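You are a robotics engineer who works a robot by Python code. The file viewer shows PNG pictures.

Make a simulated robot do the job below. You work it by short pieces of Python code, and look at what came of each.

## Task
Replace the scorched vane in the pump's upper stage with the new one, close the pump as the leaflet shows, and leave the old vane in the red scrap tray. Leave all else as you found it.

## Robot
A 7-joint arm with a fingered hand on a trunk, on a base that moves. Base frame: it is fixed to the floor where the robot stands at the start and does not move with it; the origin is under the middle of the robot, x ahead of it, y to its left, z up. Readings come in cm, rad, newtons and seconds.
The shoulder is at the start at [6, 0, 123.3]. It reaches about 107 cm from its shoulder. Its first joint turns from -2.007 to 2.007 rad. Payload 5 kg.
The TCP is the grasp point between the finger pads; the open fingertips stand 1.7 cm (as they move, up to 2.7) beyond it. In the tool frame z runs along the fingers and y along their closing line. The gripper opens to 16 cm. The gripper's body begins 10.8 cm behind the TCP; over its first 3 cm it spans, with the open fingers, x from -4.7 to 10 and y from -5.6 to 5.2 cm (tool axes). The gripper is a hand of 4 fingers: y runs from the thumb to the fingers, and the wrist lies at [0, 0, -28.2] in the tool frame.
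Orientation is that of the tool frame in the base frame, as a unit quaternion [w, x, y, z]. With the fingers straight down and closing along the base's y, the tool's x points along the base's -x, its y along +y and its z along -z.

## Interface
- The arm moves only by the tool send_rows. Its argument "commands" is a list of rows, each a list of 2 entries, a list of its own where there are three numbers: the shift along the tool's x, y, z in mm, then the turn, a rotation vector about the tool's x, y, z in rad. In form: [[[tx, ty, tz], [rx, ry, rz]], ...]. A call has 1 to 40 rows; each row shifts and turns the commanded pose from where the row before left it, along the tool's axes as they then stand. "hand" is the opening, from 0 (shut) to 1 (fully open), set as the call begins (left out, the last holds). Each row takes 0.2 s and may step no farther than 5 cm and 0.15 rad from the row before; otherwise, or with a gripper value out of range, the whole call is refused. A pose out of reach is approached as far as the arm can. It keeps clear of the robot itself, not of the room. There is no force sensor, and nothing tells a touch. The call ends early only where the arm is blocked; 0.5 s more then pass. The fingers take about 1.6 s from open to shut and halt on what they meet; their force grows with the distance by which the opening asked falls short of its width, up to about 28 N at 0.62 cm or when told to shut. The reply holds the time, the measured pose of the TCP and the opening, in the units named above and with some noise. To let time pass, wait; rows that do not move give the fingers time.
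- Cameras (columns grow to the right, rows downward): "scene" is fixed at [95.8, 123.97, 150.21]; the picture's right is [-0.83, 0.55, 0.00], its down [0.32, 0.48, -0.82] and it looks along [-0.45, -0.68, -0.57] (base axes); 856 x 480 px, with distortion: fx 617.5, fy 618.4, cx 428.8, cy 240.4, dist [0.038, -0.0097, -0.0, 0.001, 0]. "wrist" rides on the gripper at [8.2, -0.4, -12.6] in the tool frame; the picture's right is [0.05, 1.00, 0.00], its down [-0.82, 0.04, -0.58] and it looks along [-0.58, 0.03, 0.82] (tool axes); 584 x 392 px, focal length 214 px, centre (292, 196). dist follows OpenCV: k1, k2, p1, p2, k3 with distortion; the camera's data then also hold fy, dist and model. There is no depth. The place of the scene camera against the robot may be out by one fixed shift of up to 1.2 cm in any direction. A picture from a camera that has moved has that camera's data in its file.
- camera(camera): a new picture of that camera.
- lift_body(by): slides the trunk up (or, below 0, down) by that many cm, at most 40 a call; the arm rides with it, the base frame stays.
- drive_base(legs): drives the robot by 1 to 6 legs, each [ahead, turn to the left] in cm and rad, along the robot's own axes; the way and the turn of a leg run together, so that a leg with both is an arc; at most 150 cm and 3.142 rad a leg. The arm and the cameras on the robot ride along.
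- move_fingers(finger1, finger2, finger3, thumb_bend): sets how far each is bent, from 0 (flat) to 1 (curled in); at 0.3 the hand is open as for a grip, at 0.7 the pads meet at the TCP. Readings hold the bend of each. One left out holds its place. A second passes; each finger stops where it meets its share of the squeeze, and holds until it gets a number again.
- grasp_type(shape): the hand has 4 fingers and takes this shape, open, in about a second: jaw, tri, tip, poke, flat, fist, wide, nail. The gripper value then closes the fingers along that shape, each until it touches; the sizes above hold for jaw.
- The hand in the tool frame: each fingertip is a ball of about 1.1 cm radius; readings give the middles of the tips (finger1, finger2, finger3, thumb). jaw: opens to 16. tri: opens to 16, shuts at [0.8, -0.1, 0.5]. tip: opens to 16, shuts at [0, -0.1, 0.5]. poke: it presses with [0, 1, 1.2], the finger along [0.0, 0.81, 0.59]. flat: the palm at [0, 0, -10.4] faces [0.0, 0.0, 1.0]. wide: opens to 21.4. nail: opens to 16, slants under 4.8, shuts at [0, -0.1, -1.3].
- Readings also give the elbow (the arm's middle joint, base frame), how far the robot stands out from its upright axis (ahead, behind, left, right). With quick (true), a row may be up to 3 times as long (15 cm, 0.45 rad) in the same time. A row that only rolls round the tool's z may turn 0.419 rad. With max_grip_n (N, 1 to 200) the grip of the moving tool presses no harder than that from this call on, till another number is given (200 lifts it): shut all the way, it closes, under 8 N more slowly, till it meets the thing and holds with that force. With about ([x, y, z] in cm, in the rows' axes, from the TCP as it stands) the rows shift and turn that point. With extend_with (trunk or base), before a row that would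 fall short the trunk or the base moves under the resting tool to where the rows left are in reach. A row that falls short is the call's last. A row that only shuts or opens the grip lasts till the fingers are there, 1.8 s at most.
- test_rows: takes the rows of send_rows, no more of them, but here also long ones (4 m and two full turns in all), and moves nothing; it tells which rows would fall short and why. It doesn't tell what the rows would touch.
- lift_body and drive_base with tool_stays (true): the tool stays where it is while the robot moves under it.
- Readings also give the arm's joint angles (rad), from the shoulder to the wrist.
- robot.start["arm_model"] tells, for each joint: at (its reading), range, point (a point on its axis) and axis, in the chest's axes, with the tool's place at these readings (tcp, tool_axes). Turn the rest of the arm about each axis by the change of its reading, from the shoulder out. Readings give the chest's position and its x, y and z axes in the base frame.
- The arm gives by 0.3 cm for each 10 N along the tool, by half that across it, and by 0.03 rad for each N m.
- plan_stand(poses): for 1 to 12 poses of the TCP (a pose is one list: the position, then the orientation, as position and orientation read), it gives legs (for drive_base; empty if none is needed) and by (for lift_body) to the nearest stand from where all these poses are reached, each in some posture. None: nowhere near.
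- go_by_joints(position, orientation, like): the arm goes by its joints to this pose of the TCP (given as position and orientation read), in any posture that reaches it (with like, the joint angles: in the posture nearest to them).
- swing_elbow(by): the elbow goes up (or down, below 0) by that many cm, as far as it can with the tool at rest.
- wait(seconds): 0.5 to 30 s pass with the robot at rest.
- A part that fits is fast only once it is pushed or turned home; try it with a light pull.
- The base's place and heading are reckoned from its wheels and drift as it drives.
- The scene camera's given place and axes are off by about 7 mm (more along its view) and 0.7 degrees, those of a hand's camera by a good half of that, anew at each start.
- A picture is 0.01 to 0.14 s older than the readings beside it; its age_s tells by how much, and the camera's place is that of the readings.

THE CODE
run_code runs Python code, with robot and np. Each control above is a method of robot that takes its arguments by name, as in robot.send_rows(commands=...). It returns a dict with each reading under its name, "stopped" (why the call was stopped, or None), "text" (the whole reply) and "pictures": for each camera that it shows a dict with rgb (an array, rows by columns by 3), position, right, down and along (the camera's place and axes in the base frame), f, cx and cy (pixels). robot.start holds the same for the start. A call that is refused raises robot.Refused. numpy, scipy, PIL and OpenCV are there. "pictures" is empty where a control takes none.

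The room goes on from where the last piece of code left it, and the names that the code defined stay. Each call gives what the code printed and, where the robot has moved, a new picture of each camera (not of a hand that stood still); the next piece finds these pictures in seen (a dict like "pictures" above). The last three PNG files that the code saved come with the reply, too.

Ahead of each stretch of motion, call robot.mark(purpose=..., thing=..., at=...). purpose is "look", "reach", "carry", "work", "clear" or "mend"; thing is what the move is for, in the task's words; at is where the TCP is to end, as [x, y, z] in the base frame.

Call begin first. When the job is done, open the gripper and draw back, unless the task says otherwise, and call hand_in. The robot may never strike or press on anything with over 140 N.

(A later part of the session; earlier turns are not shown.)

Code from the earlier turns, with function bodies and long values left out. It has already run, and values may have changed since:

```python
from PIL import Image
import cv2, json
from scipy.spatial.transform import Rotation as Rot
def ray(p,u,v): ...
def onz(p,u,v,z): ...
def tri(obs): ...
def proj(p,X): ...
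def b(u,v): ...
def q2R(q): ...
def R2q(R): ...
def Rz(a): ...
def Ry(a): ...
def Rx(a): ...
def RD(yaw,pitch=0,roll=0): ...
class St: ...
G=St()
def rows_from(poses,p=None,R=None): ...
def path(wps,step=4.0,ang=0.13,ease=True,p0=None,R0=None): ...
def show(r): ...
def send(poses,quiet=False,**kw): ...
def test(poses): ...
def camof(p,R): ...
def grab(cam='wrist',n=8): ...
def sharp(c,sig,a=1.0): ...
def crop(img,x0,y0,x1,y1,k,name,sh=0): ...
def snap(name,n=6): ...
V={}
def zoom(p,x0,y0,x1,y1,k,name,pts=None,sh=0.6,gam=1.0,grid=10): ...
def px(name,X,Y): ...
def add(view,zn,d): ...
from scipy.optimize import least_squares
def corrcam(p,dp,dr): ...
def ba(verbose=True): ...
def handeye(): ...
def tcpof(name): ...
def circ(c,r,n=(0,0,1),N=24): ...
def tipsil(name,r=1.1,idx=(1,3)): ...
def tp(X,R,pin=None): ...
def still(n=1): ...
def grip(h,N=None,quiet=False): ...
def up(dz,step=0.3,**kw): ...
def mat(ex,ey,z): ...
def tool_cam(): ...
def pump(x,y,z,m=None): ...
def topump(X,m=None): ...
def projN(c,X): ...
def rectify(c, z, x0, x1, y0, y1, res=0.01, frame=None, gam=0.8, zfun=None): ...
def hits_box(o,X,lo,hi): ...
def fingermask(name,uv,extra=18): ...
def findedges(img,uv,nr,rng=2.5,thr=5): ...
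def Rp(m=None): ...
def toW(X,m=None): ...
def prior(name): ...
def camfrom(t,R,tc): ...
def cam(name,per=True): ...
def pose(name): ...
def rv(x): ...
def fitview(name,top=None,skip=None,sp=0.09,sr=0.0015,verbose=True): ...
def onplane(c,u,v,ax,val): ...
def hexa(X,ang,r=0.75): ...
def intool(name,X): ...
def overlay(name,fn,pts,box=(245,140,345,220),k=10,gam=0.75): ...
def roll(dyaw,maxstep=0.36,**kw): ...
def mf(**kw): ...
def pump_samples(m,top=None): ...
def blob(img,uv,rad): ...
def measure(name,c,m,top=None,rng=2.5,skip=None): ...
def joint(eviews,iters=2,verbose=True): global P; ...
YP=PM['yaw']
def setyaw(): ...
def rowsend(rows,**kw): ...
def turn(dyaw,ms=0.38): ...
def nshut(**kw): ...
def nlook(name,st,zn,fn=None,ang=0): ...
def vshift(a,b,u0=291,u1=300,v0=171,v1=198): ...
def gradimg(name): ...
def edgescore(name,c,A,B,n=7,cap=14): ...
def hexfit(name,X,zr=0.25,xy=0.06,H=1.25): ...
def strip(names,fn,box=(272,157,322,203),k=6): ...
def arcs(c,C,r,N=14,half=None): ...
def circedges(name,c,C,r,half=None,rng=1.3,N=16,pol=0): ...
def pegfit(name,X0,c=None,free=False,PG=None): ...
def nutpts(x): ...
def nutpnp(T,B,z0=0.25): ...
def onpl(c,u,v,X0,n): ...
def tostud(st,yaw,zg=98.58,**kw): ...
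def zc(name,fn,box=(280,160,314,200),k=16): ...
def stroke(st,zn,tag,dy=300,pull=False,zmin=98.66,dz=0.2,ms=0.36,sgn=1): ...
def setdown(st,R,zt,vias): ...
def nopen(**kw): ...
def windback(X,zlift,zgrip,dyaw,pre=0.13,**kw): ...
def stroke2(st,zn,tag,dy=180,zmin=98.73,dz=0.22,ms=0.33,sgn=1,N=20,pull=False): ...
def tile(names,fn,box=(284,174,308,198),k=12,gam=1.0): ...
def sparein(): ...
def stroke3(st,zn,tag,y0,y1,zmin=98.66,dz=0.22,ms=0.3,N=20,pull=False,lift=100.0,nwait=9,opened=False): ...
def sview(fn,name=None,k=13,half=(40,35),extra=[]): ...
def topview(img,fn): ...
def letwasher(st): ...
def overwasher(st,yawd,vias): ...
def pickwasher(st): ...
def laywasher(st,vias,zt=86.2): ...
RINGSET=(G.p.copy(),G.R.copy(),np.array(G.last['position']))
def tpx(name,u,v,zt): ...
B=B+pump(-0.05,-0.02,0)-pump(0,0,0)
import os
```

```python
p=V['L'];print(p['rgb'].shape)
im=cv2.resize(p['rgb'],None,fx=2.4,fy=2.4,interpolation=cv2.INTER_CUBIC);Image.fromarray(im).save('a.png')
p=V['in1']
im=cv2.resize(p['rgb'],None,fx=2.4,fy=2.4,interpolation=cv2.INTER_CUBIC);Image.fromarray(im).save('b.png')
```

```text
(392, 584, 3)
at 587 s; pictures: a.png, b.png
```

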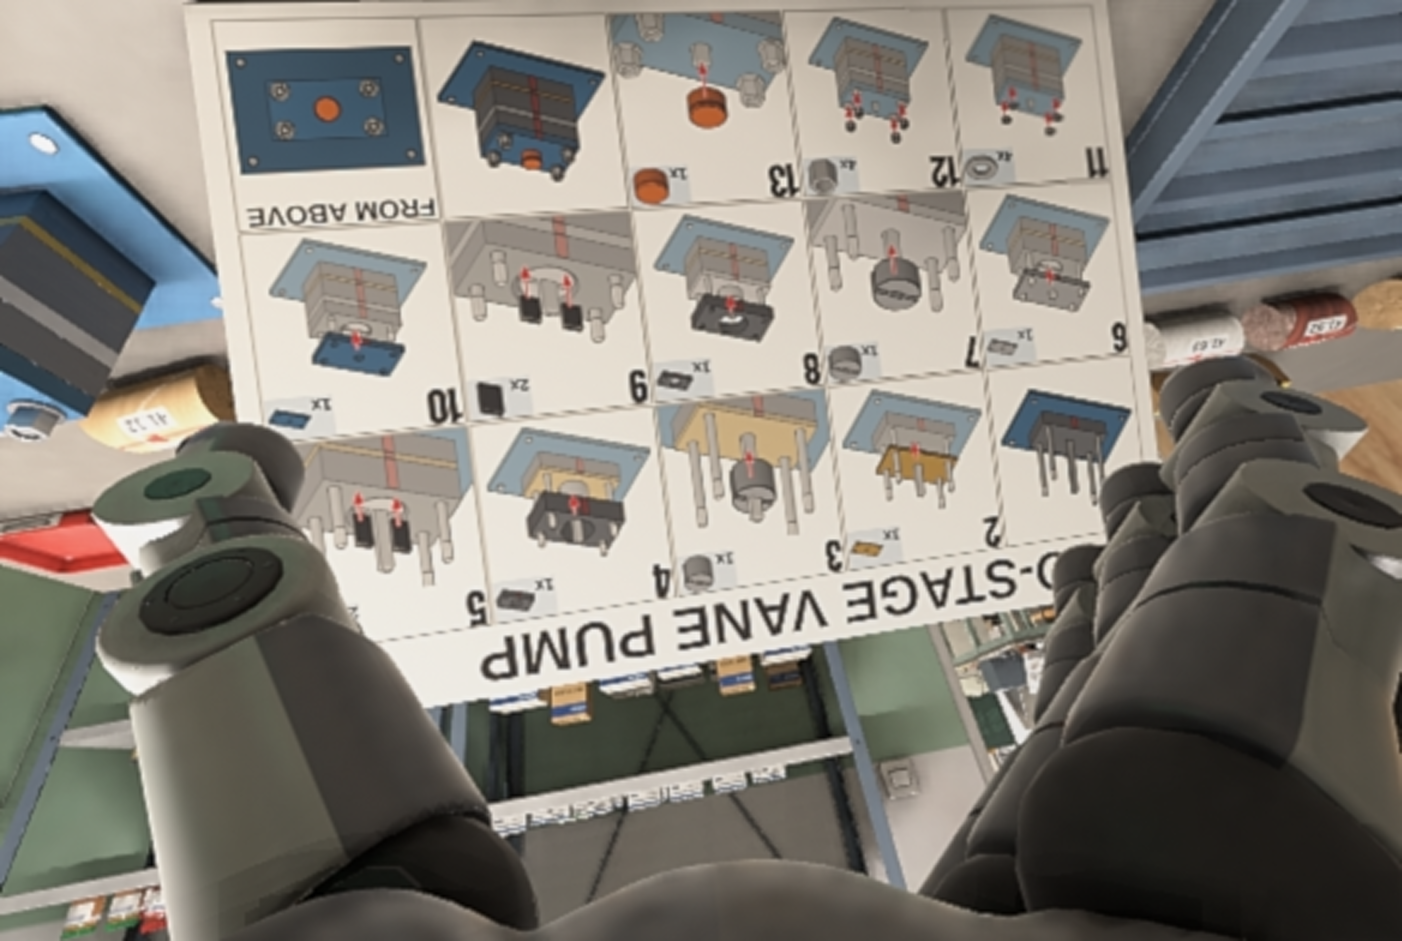

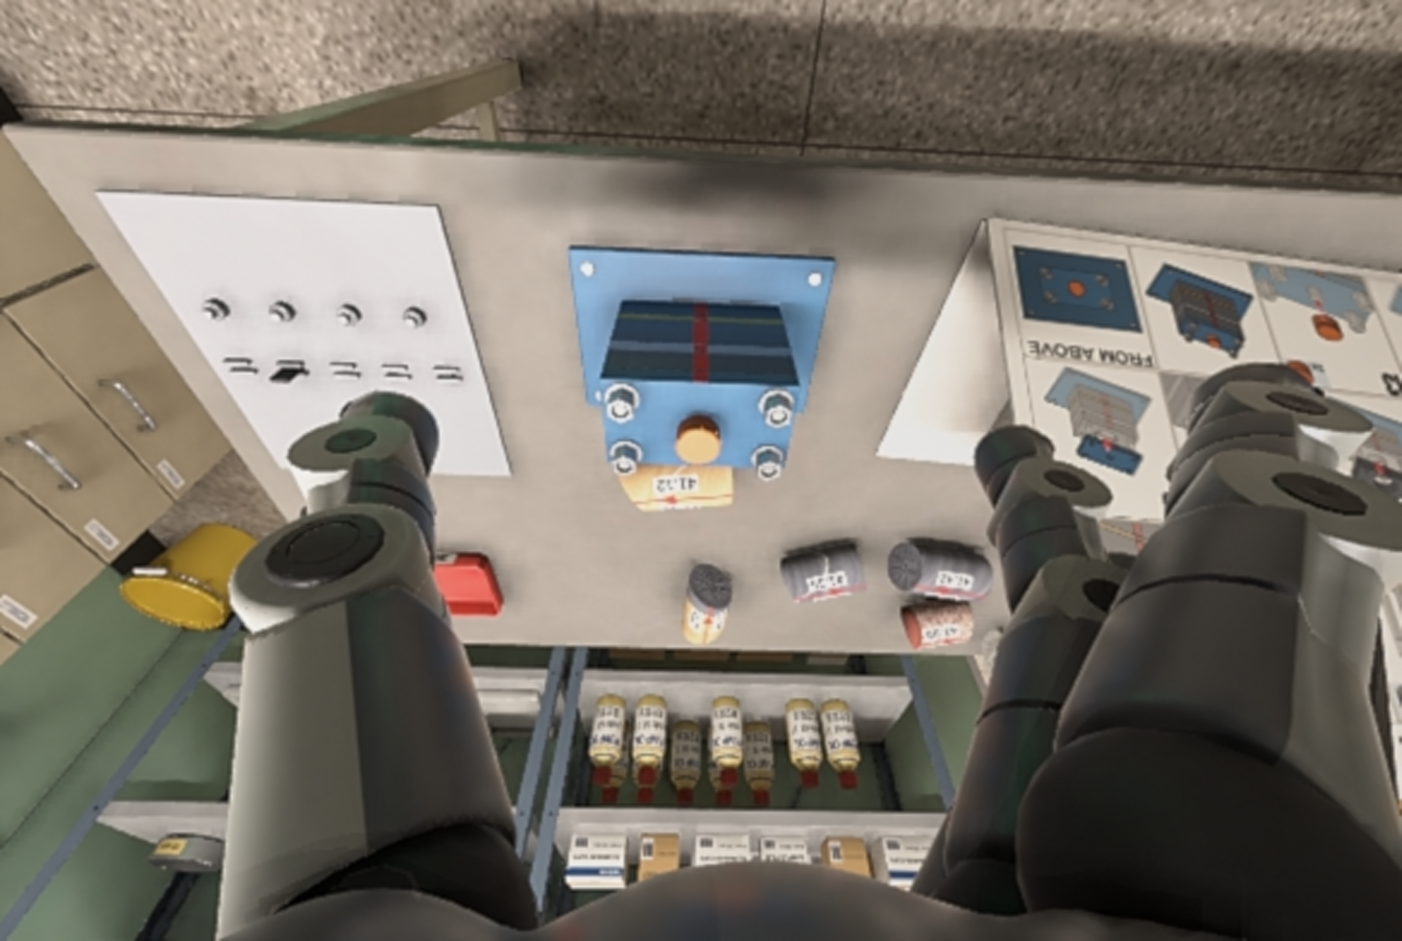

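```python
robot.mark(purpose='clear',thing='upper rotor',at=[float(x) for x in G.p+[0,0,6.5]])
send(still(2),hand=0.265,quiet=True)
p0=G.p.copy()
ps=[(p0+[0,0,dz],G.R) for dz in (0.7,2.0)]
ps+=path([(p0+[0,0,5.2],None),(pump(2.5,-1.0,100.6),None),(pump(14,-6,100),None)],step=3.4,p0=ps[-1][0])
send(ps,quiet=True)
robot.mark(purpose='reach',thing='upper ring of the pump',at=[float(x) for x in RINGSET[0]+[0,0,0.3]])
G.last=robot.grasp_type(shape='jaw')
ps=path([(pump(20.5,-8.8,97),None),(RINGSET[0]+[0,0,5.0],None),(RINGSET[0]+[0,0,3.0],None)],step=2.6)
send(ps,hand=0.46)
snap('r6',8)
S5=grab('scene',30)
cs=cam('S');u,v=proj(cs,pump(0,0,95)).astype(int)
zoom(S5,u-36,v-24,u+36,v+26,15,'b.png',gam=0.7)
c=cam('r6');c5=cam('r5')
H5=[onz(c5,*uv,88.3) for uv in [(266,128.7),(330.7,132),(267.6,231.4),(315.2,233)]]
print([topump(x) for x in H5])
zoom(V['r6'],200,60,400,260,5,'a.png',[tuple(proj(c,x)) for x in H5],gam=0.7,grid=10)
```

```text
t 593.7 pos [67.59, 40.92, 90.73] cmd [67.499 40.803 90.9  ] w 7.56 stopped None q [-0.475, 1.197, 0.265, 0.88, -0.635, 1.285, 0.168]
 rot err [-0.002  0.001 -0.001] tips [[3.04, 4.56, 0.65], [0.05, 4.64, 0.49], [-2.99, 4.61, 0.6], [0.11, -5.29, 0.44]] chest [-0.01, 0.11, 123.13]
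[array([20.368, -5.329, 88.3  ]), array([24.05 , -5.337, 88.3  ]), array([ 20.324, -13.314,  88.3  ]), array([ 24.037, -13.297,  88.3  ])]
at 594 s; pictures: scene, wrist, b.png, a.png
```

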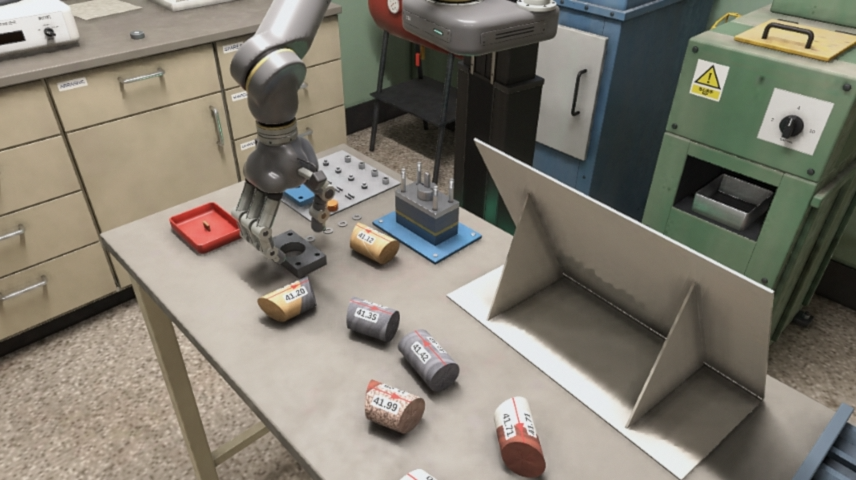

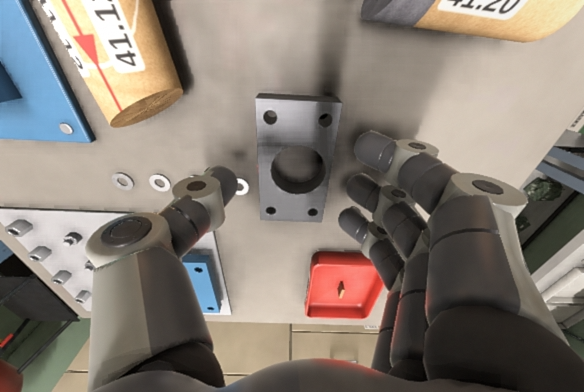

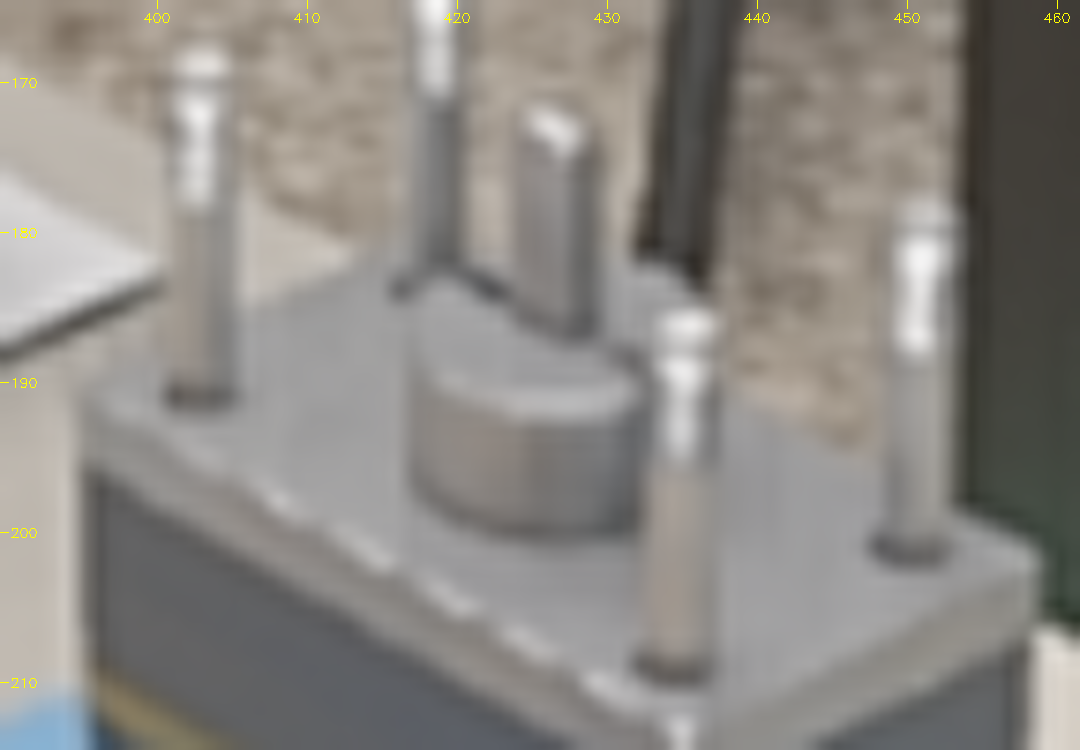

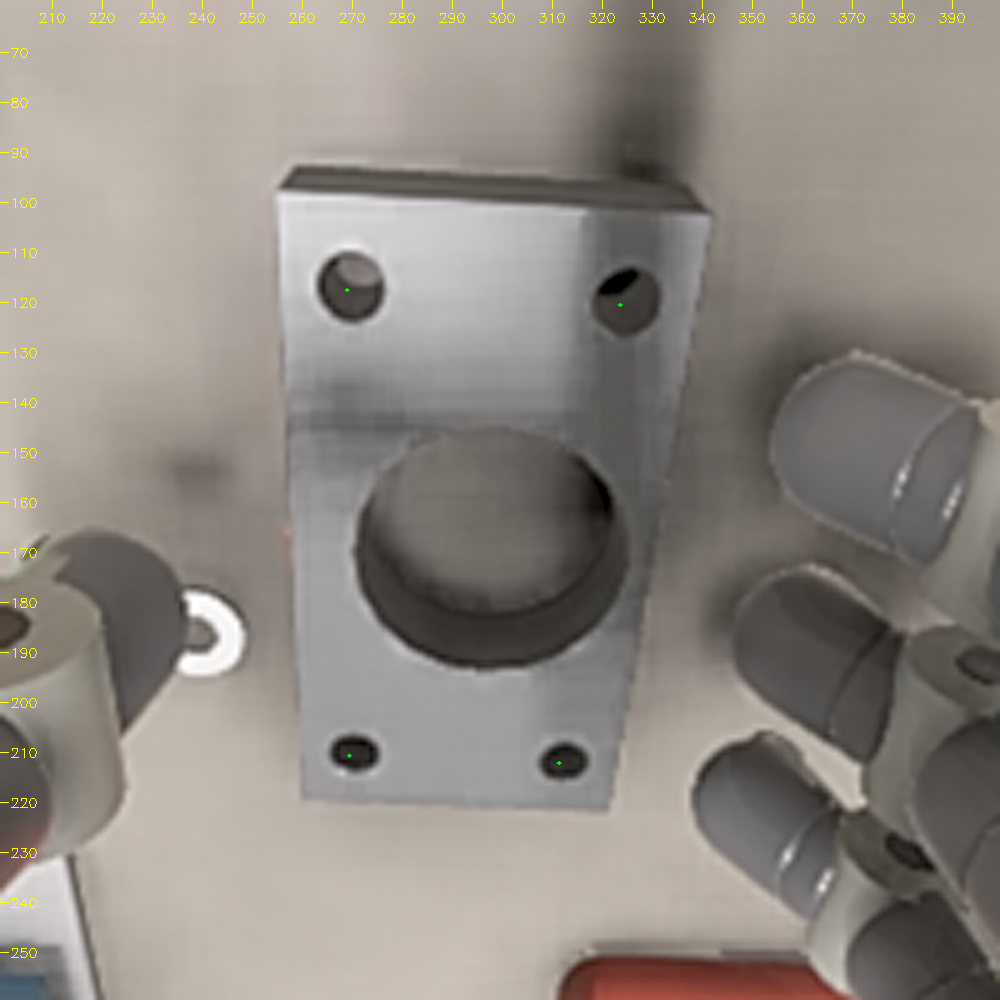

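```python
p0=RINGSET[0]+pump(0.04,0,0)-pump(0,0,0)
send([(np.r_[p0[:2],z],G.R) for z in (89.9,89.0,88.5,88.3)])
send(still(6),hand=0,max_grip_n=26)
snap('r7',10)
zoom(V['r7'],215,85,375,260,6,'a.png',gam=0.7,grid=10)
```

```text
t 594.8 pos [67.45, 40.92, 88.52] cmd [67.539 40.81  88.3  ] w 7.39 stopped None q [-0.475, 1.232, 0.262, 0.874, -0.627, 1.246, 0.18]
 rot err [-0.002  0.001 -0.004] tips [[3.05, 4.7, 0.67], [0.0, 4.61, 0.57], [-2.97, 4.7, 0.55], [0.06, -4.97, 0.38]] chest [-0.01, 0.12, 123.14]
t 597.2 pos [67.45, 40.92, 88.49] cmd [67.539 40.81  88.3  ] w 5.31 stopped None q [-0.475, 1.232, 0.262, 0.878, -0.627, 1.243, 0.182]
 rot err [-0.003  0.003 -0.004] tips [[2.98, 3.73, 0.61], [-0.03, 3.74, 0.51], [-2.97, 3.68, 0.61], [-0.06, -3.91, 0.3]] chest [-0.01, 0.13, 123.14]
at 597 s; pictures: scene, wrist, a.png
```

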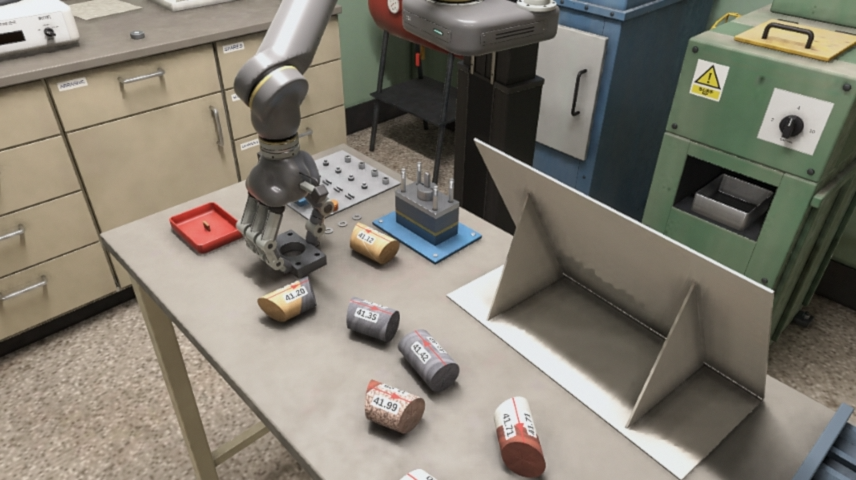

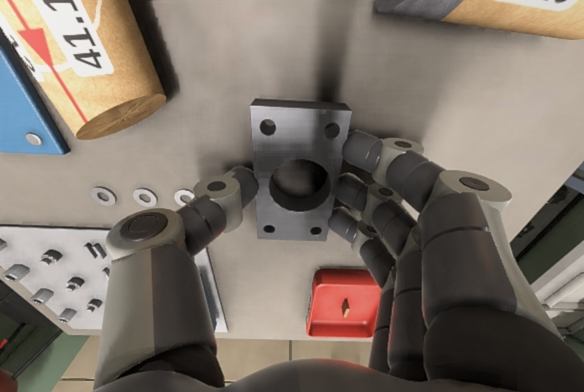

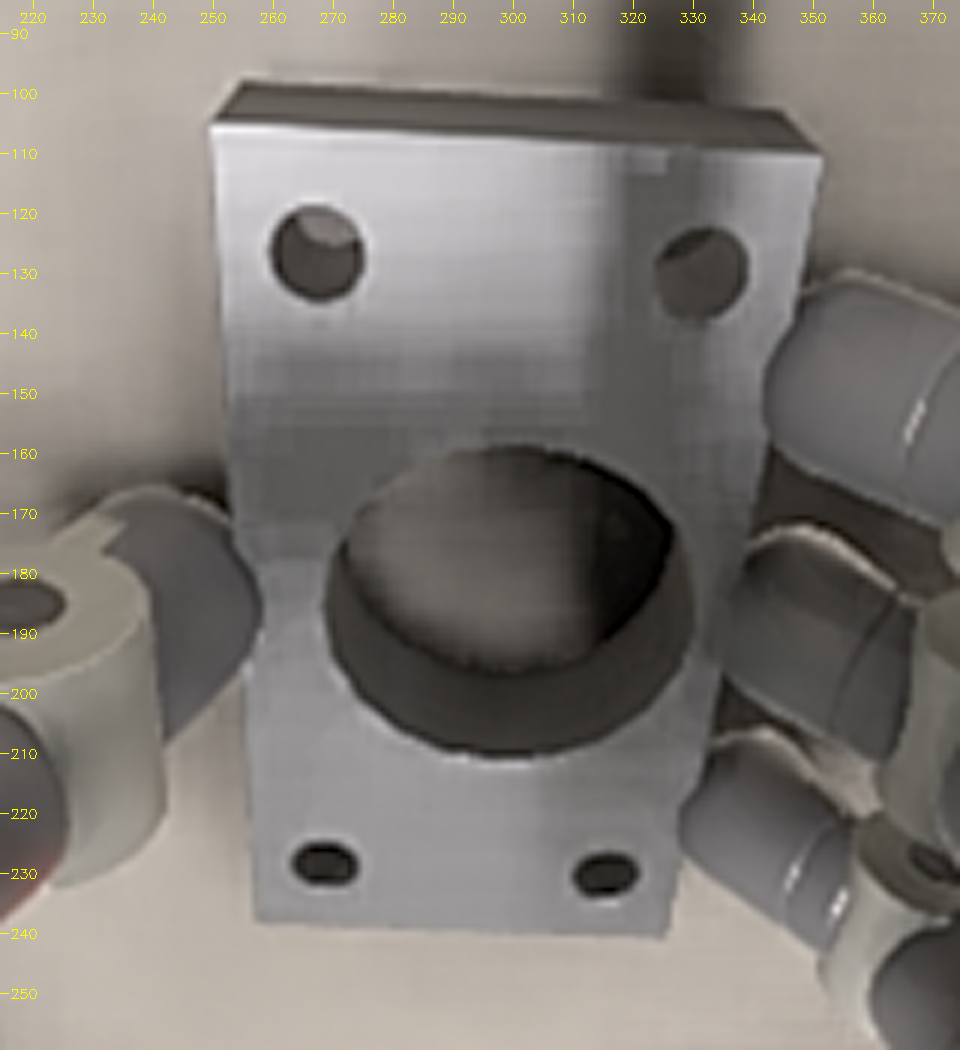

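```python
def plate_pts(hole=0.475,bore=None):
    X=[];T=[];K=[]
    for sx in(-1,1):
        for y in np.linspace(-5.0,5.0,26): X.append([sx*2.88,y,0]);T.append([0,1,0]);K.append(0)
    for sy in(-1,1):
        for x in np.linspace(-2.6,2.6,16): X.append([x,sy*5.26,0]);T.append([1,0,0]);K.append(1)
    for sx in(-1,1):
        for sy in(-1,1):
            for a in np.linspace(0,2*np.pi,16,endpoint=False): X.append([sx*1.89+hole*np.cos(a),sy*4.08+hole*np.sin(a),0]);T.append([-np.sin(a),np.cos(a),0]);K.append(2)
    return np.array(X),np.array(T),np.array(K)
RPL=np.array([[0,1,0],[1,0,0],[0,0,-1.]])   # plate axes in the tool frame at the cover yaw
PL={}
def platefit(name,t0=(0,-0.1,0.25),r0=(0,0,0),fn=None,kinds=(0,1,2),verbose=True):
    X,T,K=plate_pts();tc=tool_cam();x=np.r_[t0,r0].astype(float);img=V[name]['rgbf']
    W=lambda x,X:x[:3]+X@(rv(x[3:])@RPL).T
    for rng in(3.5,2.2,1.4,1.2):
        uv=projN(tc,W(x,X));d=projN(tc,W(x,X+0.01*T))-uv;d/=np.linalg.norm(d,axis=1)[:,None];nr=np.c_[-d[:,1],d[:,0]]
        vis=np.isin(K,kinds)&~((K==0)&(((X[:,0]<0)&(np.abs(X[:,1])<1.7))|((X[:,0]>0)&(np.abs(X[:,1])<4.2))))
        idx=np.where(vis)[0];off,ok=findedges(img,uv[idx],nr[idx],rng,thr=4);idx=idx[ok];q=uv[idx]+off[ok,None]*nr[idx];n=nr[idx]
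        f=lambda x:np.r_[((projN(tc,W(x,X[idx]))-q)*n).sum(1)/0.3,x[3:]/0.05]
        sol=least_squares(f,x,loss='soft_l1',f_scale=0.8,x_scale=[.1]*3+[.01]*3);x=sol.x
    PL[name]=(x[:3].copy(),rv(x[3:])@RPL)
    if verbose: print(name,'n',len(idx),'med',np.median(np.abs(sol.fun[:-3]*.3)).round(2),'t',x[:3],'rot(deg)',np.degrees(x[3:]))
    if fn: zoom(V[name],235,95,365,255,7,fn,[tuple(p) for p in projN(tc,W(x,X))],gam=0.7)
    return PL[name]
platefit('r2',(-0.04,-0.06,-0.29));platefit('r3',(-0.04,-0.06,-0.29));platefit('r4',(-0.04,-0.06,-0.29));platefit('r5',(-0.04,-0.06,-0.1))
platefit('r7',(0.1,0,0.3),fn='a.png')
for n in('c2','o1','c3','c4','c6'): platefit(n)
fitview('r2',top=93.6)
t,R=pose('r2');print('ring in r2',topump(t+R@PL['r2'][0]),np.degrees(Rot.from_matrix(Rz(YP).T@R@PL['r2'][1]).as_rotvec()))
t,R=pose('r1');print('ring in r1',topump(t+R@PL['r2'][0]),np.degrees(Rot.from_matrix(Rz(YP).T@R@PL['r2'][1]).as_rotvec()))
```

```text
r2 n 118 med 0.18 t [-0.115 -0.131 -0.137] rot(deg) [-0.079 -0.071 -0.037]
r3 n 117 med 0.22 t [-0.115 -0.121 -0.106] rot(deg) [ 0.366 -0.079  0.072]
r4 n 119 med 0.19 t [-0.114 -0.123 -0.104] rot(deg) [ 0.155 -0.171  0.008]
r5 n 119 med 0.2 t [-0.07  -0.132  0.081] rot(deg) [ 0.023 -0.281  0.06 ]
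r7 n 118 med 0.21 t [-0.051 -0.07   0.416] rot(deg) [ 0.255 -0.174  0.228]
c2 n 120 med 0.27 t [ 0.052 -0.126  0.248] rot(deg) [ 0.214 -0.206  0.194]
o1 n 117 med 0.2 t [ 0.05  -0.125  0.269] rot(deg) [ 0.214 -0.425  0.16 ]
c3 n 120 med 0.19 t [ 0.062 -0.118  0.252] rot(deg) [ 0.301 -0.325  0.159]
c4 n 119 med 0.2 t [ 0.06  -0.114  0.201] rot(deg) [ 0.118 -0.092  0.153]
c6 n 119 med 0.2 t [ 0.046 -0.141  0.227] rot(deg) [-0.101 -0.028  0.142]
r2 n 99 med 0.11 tcp(pump) [ 0.046  0.037 97.956] -cmd [0.086 0.062 0.156] -prior [ 0.029  0.044 -0.041] sd [0.017 0.018 0.035]
ring in r2 [-0.085 -0.079 98.093] [ 0.203  0.051 -0.112]
ring in r1 [-0.076 -0.078 95.55 ] [ 0.13  -0.032 -0.019]
at 597 s; pictures: a.png
```

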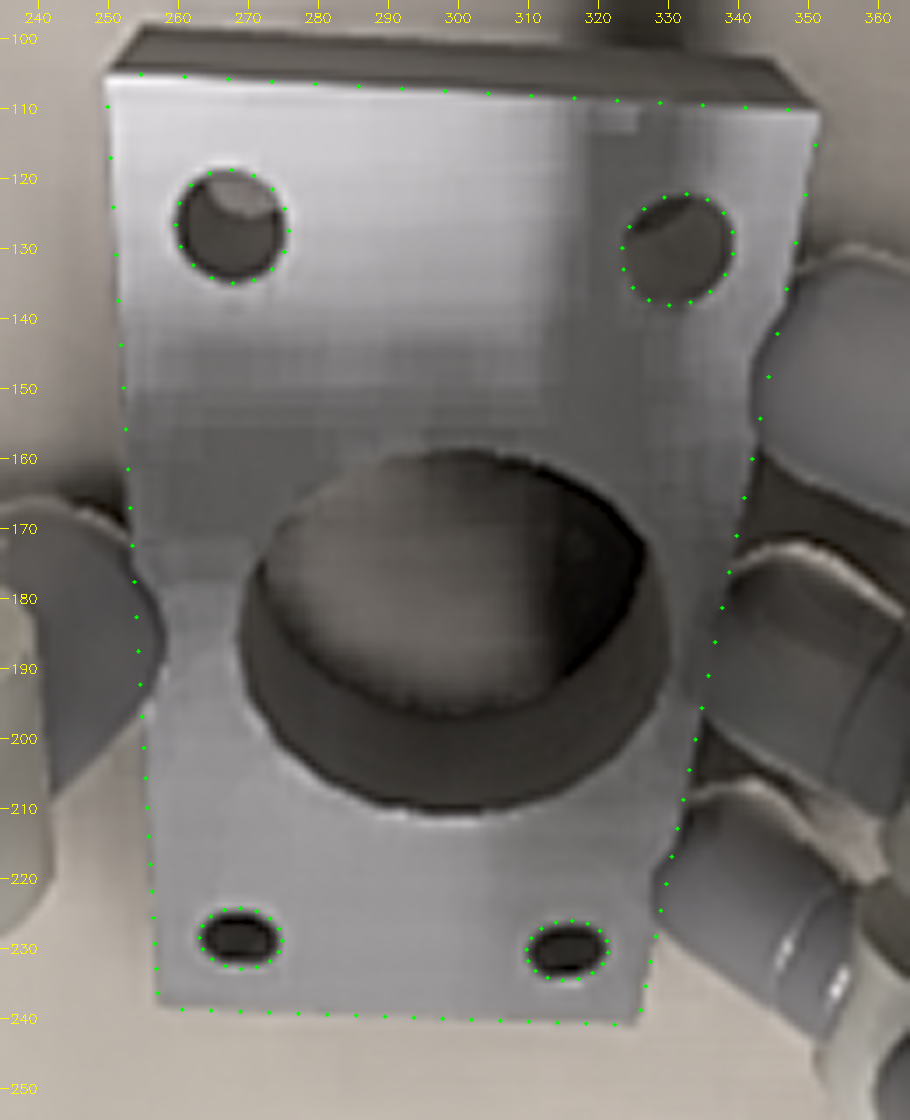

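```python
RB=pump(0.02,-0.02,0)
robot.mark(purpose='carry',thing='upper ring of the pump',at=[float(x) for x in RB+[0,0,96.0]])
p0=G.p.copy()
ps=[(p0+[0,0,dz],G.R) for dz in (0.3,1.0,2.4)]
ps+=path([(pump(20.5,-9,95.5),None),(pump(11,-5.3,101.5),None),(pump(2.0,-0.9,102.4),None),(RB+[0,0,101.6],None),(RB+[0,0,100.75],None)],step=3.0,p0=ps[-1][0])
send(ps)
def ringstate(name,top=93.6):
    fitview(name,top=top);a,Ra=platefit(name,PL['r7'][0] if name[0]=='r' else (0.05,-0.12,0.25));t,R=pose(name)
    print('  plate top in pump frame',topump(t+R@a),'rot',np.degrees(Rot.from_matrix(Rz(YP).T@R@Ra).as_rotvec()))
snap('r8',12);ringstate('r8')
zoom(V['r8'],225,70,375,255,6,'a.png',gam=0.7,grid=10)
S2=sview('b.png','r8',k=10,half=(50,56))
```

```text
t 600.5 pos [43.81, 46.14, 101.01] cmd [ 43.903  46.232 100.75 ] w 5.27 stopped None q [-0.637, 0.691, 0.34, 1.6, -0.552, 1.054, 0.613]
 rot err [ 0.007  0.002 -0.001] tips [[2.98, 3.73, 0.61], [-0.03, 3.74, 0.51], [-2.97, 3.68, 0.61], [-0.06, -3.91, 0.3]] chest [0.0, 0.15, 123.13]
r8 n 112 med 0.13 tcp(pump) [ -0.007  -0.11  100.906] -cmd [-0.011 -0.093  0.156] -prior [ 0.05   0.044 -0.016] sd [0.023 0.021 0.031]
r8 n 118 med 0.27 t [-0.049 -0.076  0.455] rot(deg) [ 0.273 -0.118  0.204]
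  plate top in pump frame [ -0.087  -0.158 100.452] rot [-0.155  0.68  -0.205]
at 600 s; pictures: scene, wrist, a.png, b.png
```

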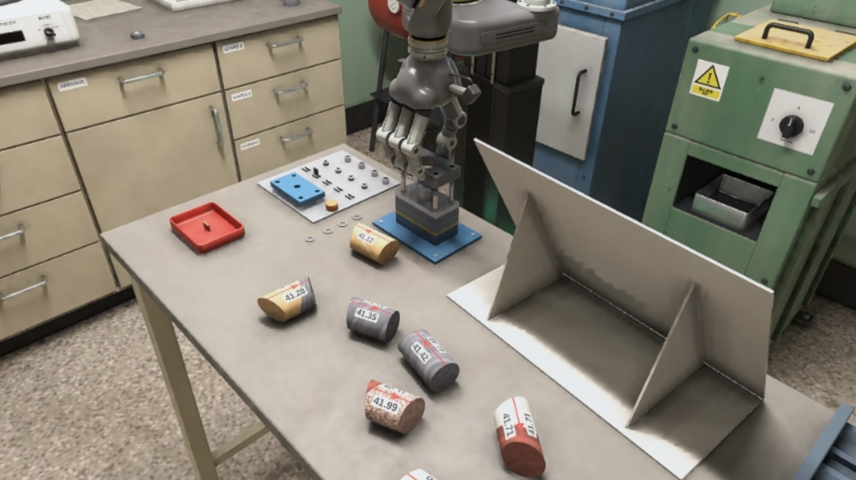

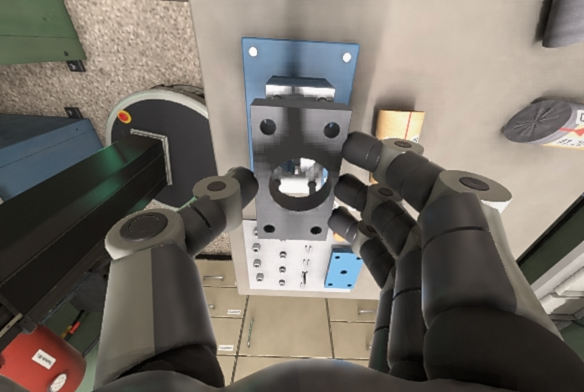

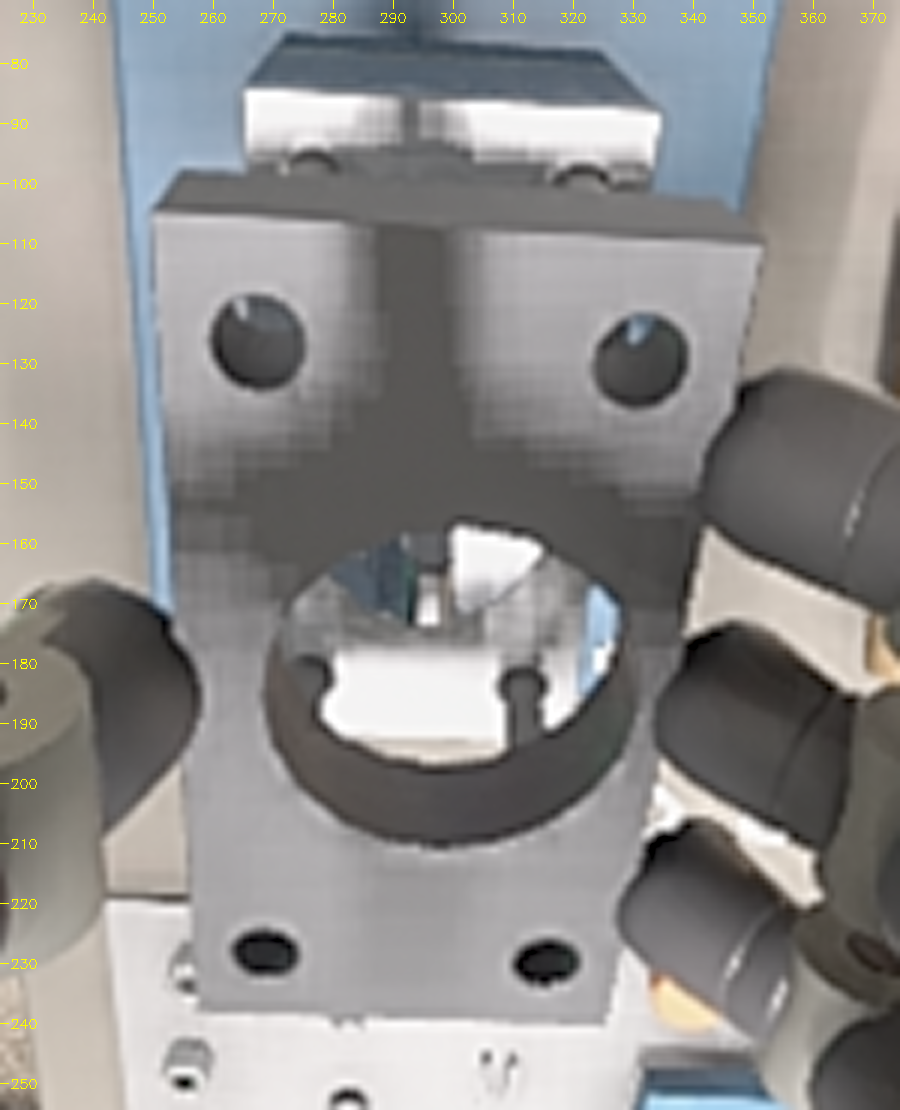

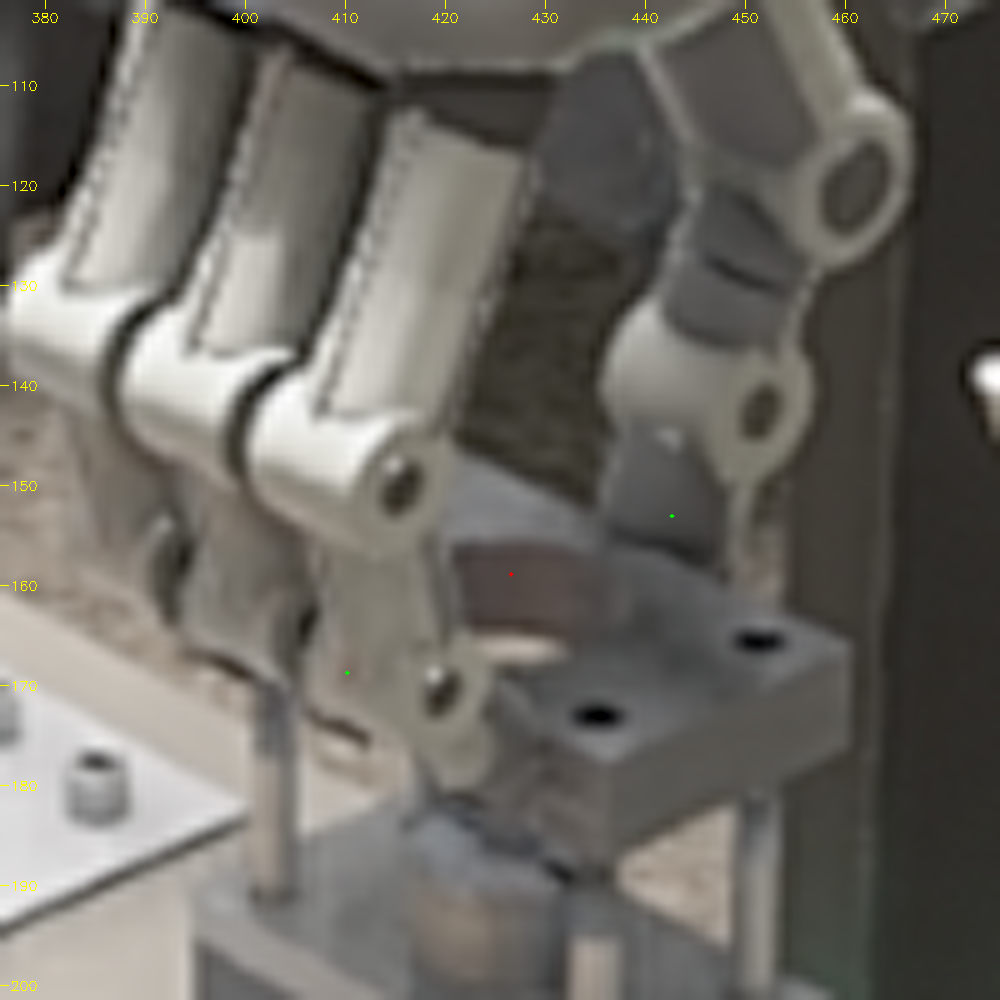

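```python
RB=RB+pump(0.06,0.12,0)-pump(0,0,0)
send([(RB+[0,0,z],G.R) for z in (100.55,100.35,100.15,99.95,99.75,99.5)])
snap('r9',12);ringstate('r9')
zoom(V['r9'],225,70,375,255,6,'a.png',gam=0.7,grid=10)
```

```text
t 601.9 pos [43.87, 46.41, 99.67] cmd [43.941 46.361 99.5  ] w 5.27 stopped None q [-0.642, 0.714, 0.335, 1.595, -0.552, 1.031, 0.623]
 rot err [ 0.007  0.002 -0.001] tips [[2.98, 3.73, 0.61], [-0.03, 3.74, 0.51], [-2.97, 3.68, 0.61], [-0.06, -3.91, 0.3]] chest [0.0, 0.16, 123.13]
r9 n 108 med 0.13 tcp(pump) [ 0.112  0.098 99.637] -cmd [0.032 0.004 0.137] -prior [ 0.01  -0.021 -0.027] sd [0.019 0.023 0.038]
r9 n 118 med 0.28 t [-0.049 -0.078  0.454] rot(deg) [ 0.403 -0.115  0.229]
  plate top in pump frame [ 0.031  0.049 99.183] rot [-0.103  0.791 -0.176]
at 602 s; pictures: scene, wrist, a.png
```

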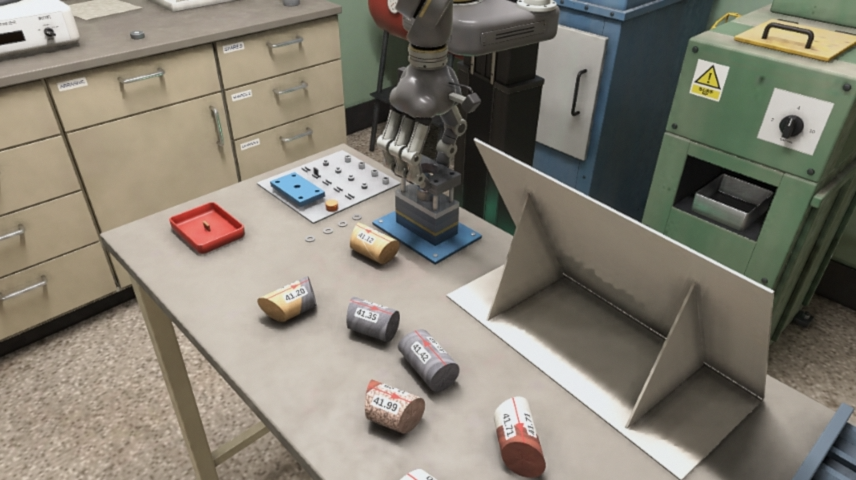

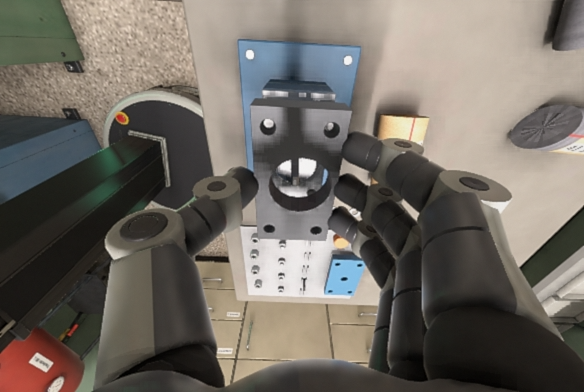

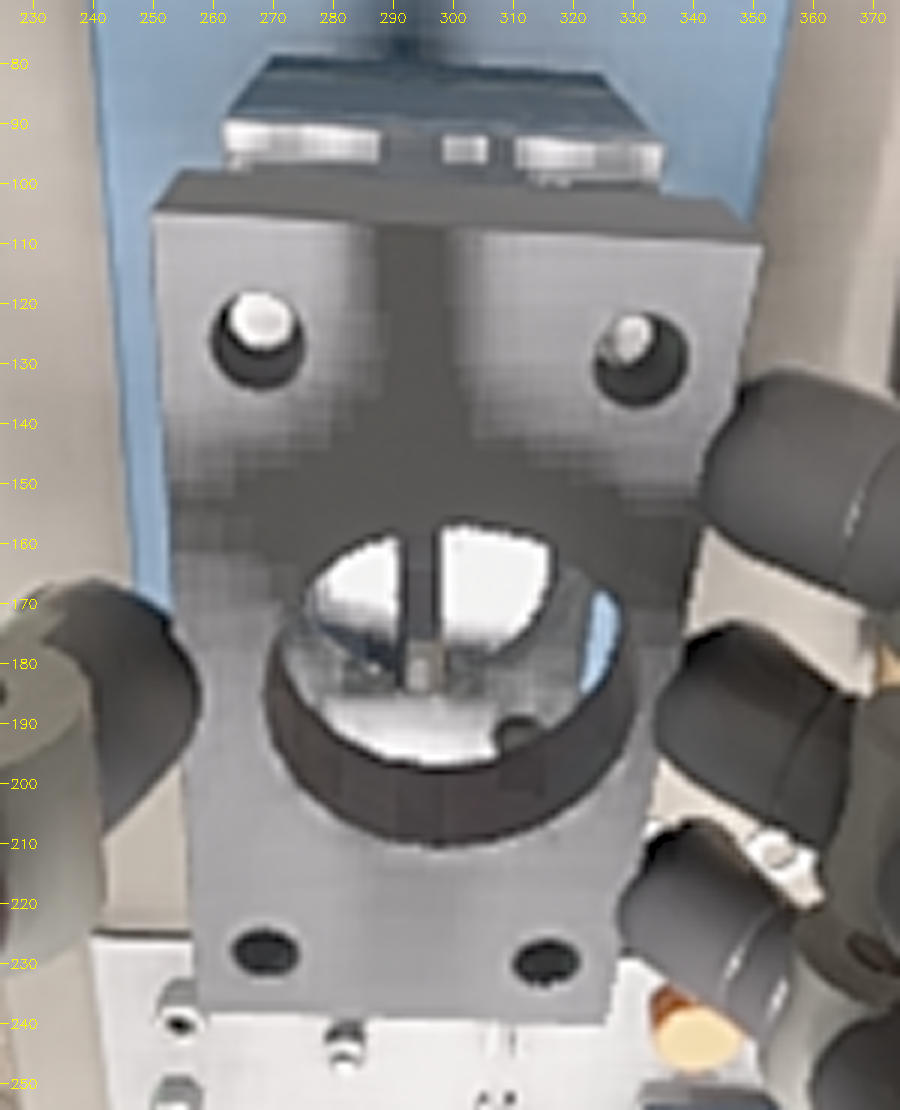

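```python
send([(RB+[0,0,z],G.R) for z in (99.1,98.6,98.2,97.95,97.75,97.55,97.35)])
snap('ra',12);ringstate('ra')
zoom(V['ra'],225,70,375,255,6,'a.png',gam=0.7,grid=10)
```

```text
t 603.6 pos [43.9, 46.4, 97.52] cmd [43.941 46.361 97.35 ] w 5.27 stopped None q [-0.654, 0.745, 0.321, 1.604, -0.553, 0.979, 0.656]
 rot err [-0.004  0.001 -0.001] tips [[2.98, 3.73, 0.61], [-0.06, 3.56, 0.61], [-2.97, 3.68, 0.61], [-0.06, -3.91, 0.3]] chest [-0.06, 0.09, 123.12]
ra n 111 med 0.13 tcp(pump) [ 0.106  0.13  97.544] -cmd [0.02  0.034 0.194] -prior [-0.019 -0.007  0.021] sd [0.016 0.021 0.026]
ra n 112 med 0.19 t [-0.048 -0.09   0.428] rot(deg) [ 0.827 -0.159  0.226]
  plate top in pump frame [ 0.017  0.081 97.115] rot [-0.206  0.642 -0.236]
at 604 s; pictures: scene, wrist, a.png
```

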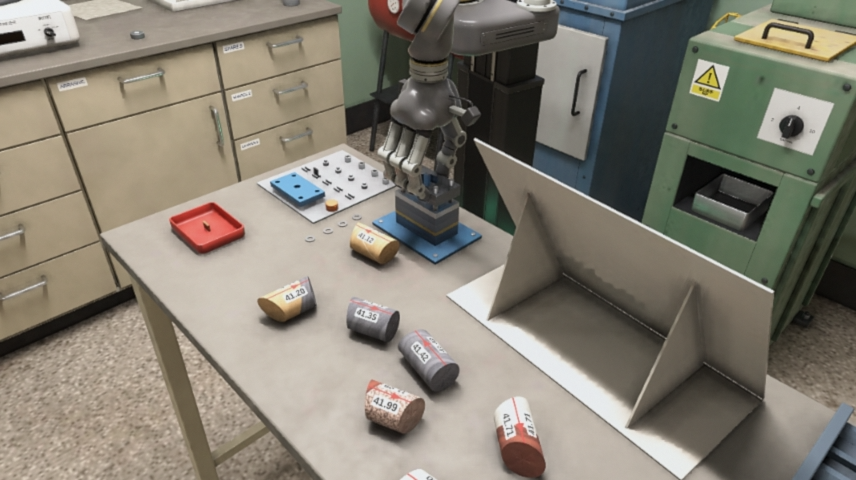

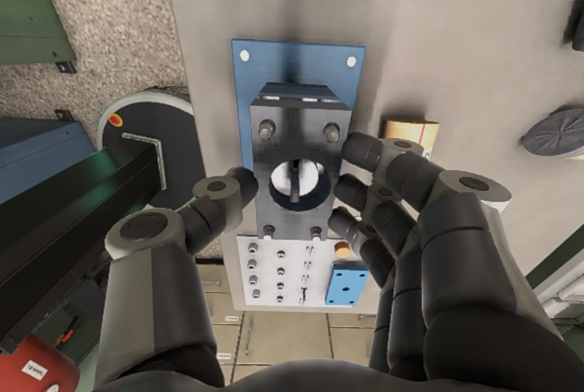

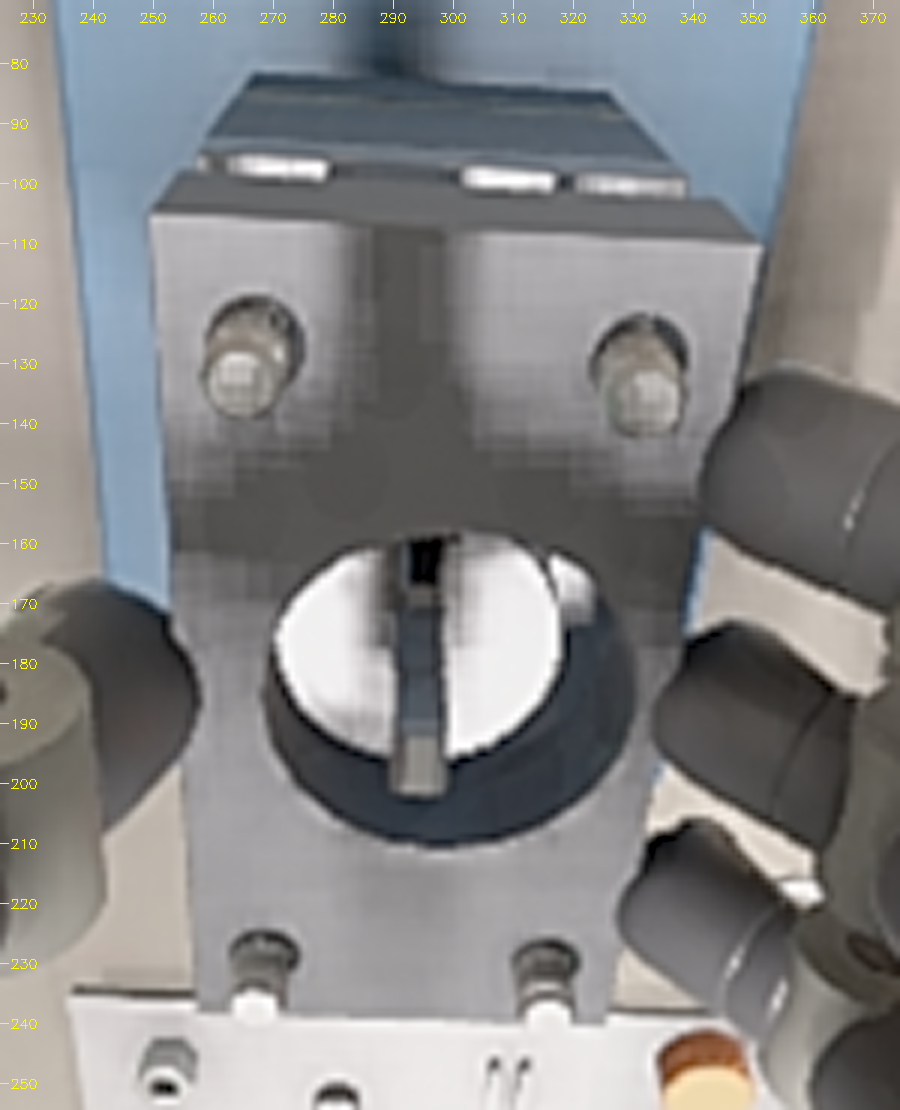

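```python
RB2=RB+pump(-0.03,-0.2,0)-pump(0,0,0)
send([(RB+(RB2-RB)*f+[0,0,z],G.R) for f,z in ((0.2,97.0),(0.5,96.6),(0.85,96.25),(1,96.0),(1,95.85),(1,95.75))])
snap('rb',12);ringstate('rb')
zoom(V['rb'],225,70,375,255,6,'a.png',gam=0.7,grid=10)
```

```text
t 604.9 pos [43.94, 46.25, 96.07] cmd [43.946 46.159 95.75 ] w 5.27 stopped None q [-0.656, 0.763, 0.314, 1.618, -0.552, 0.937, 0.674]
 rot err [-0.006  0.002 -0.001] tips [[2.98, 3.73, 0.61], [-0.06, 3.56, 0.61], [-2.97, 3.68, 0.61], [-0.06, -3.91, 0.3]] chest [-0.01, 0.15, 123.14]
rb n 109 med 0.1 tcp(pump) [ 0.063 -0.045 95.988] -cmd [0.003 0.057 0.238] -prior [-0.026  0.031 -0.022] sd [0.018 0.012 0.032]
rb n 107 med 0.18 t [-0.028 -0.09   0.367] rot(deg) [0.36  0.236 0.153]
  plate top in pump frame [-0.025 -0.072 95.62 ] rot [ 0.317  0.08  -0.115]
at 605 s; pictures: scene, wrist, a.png
```

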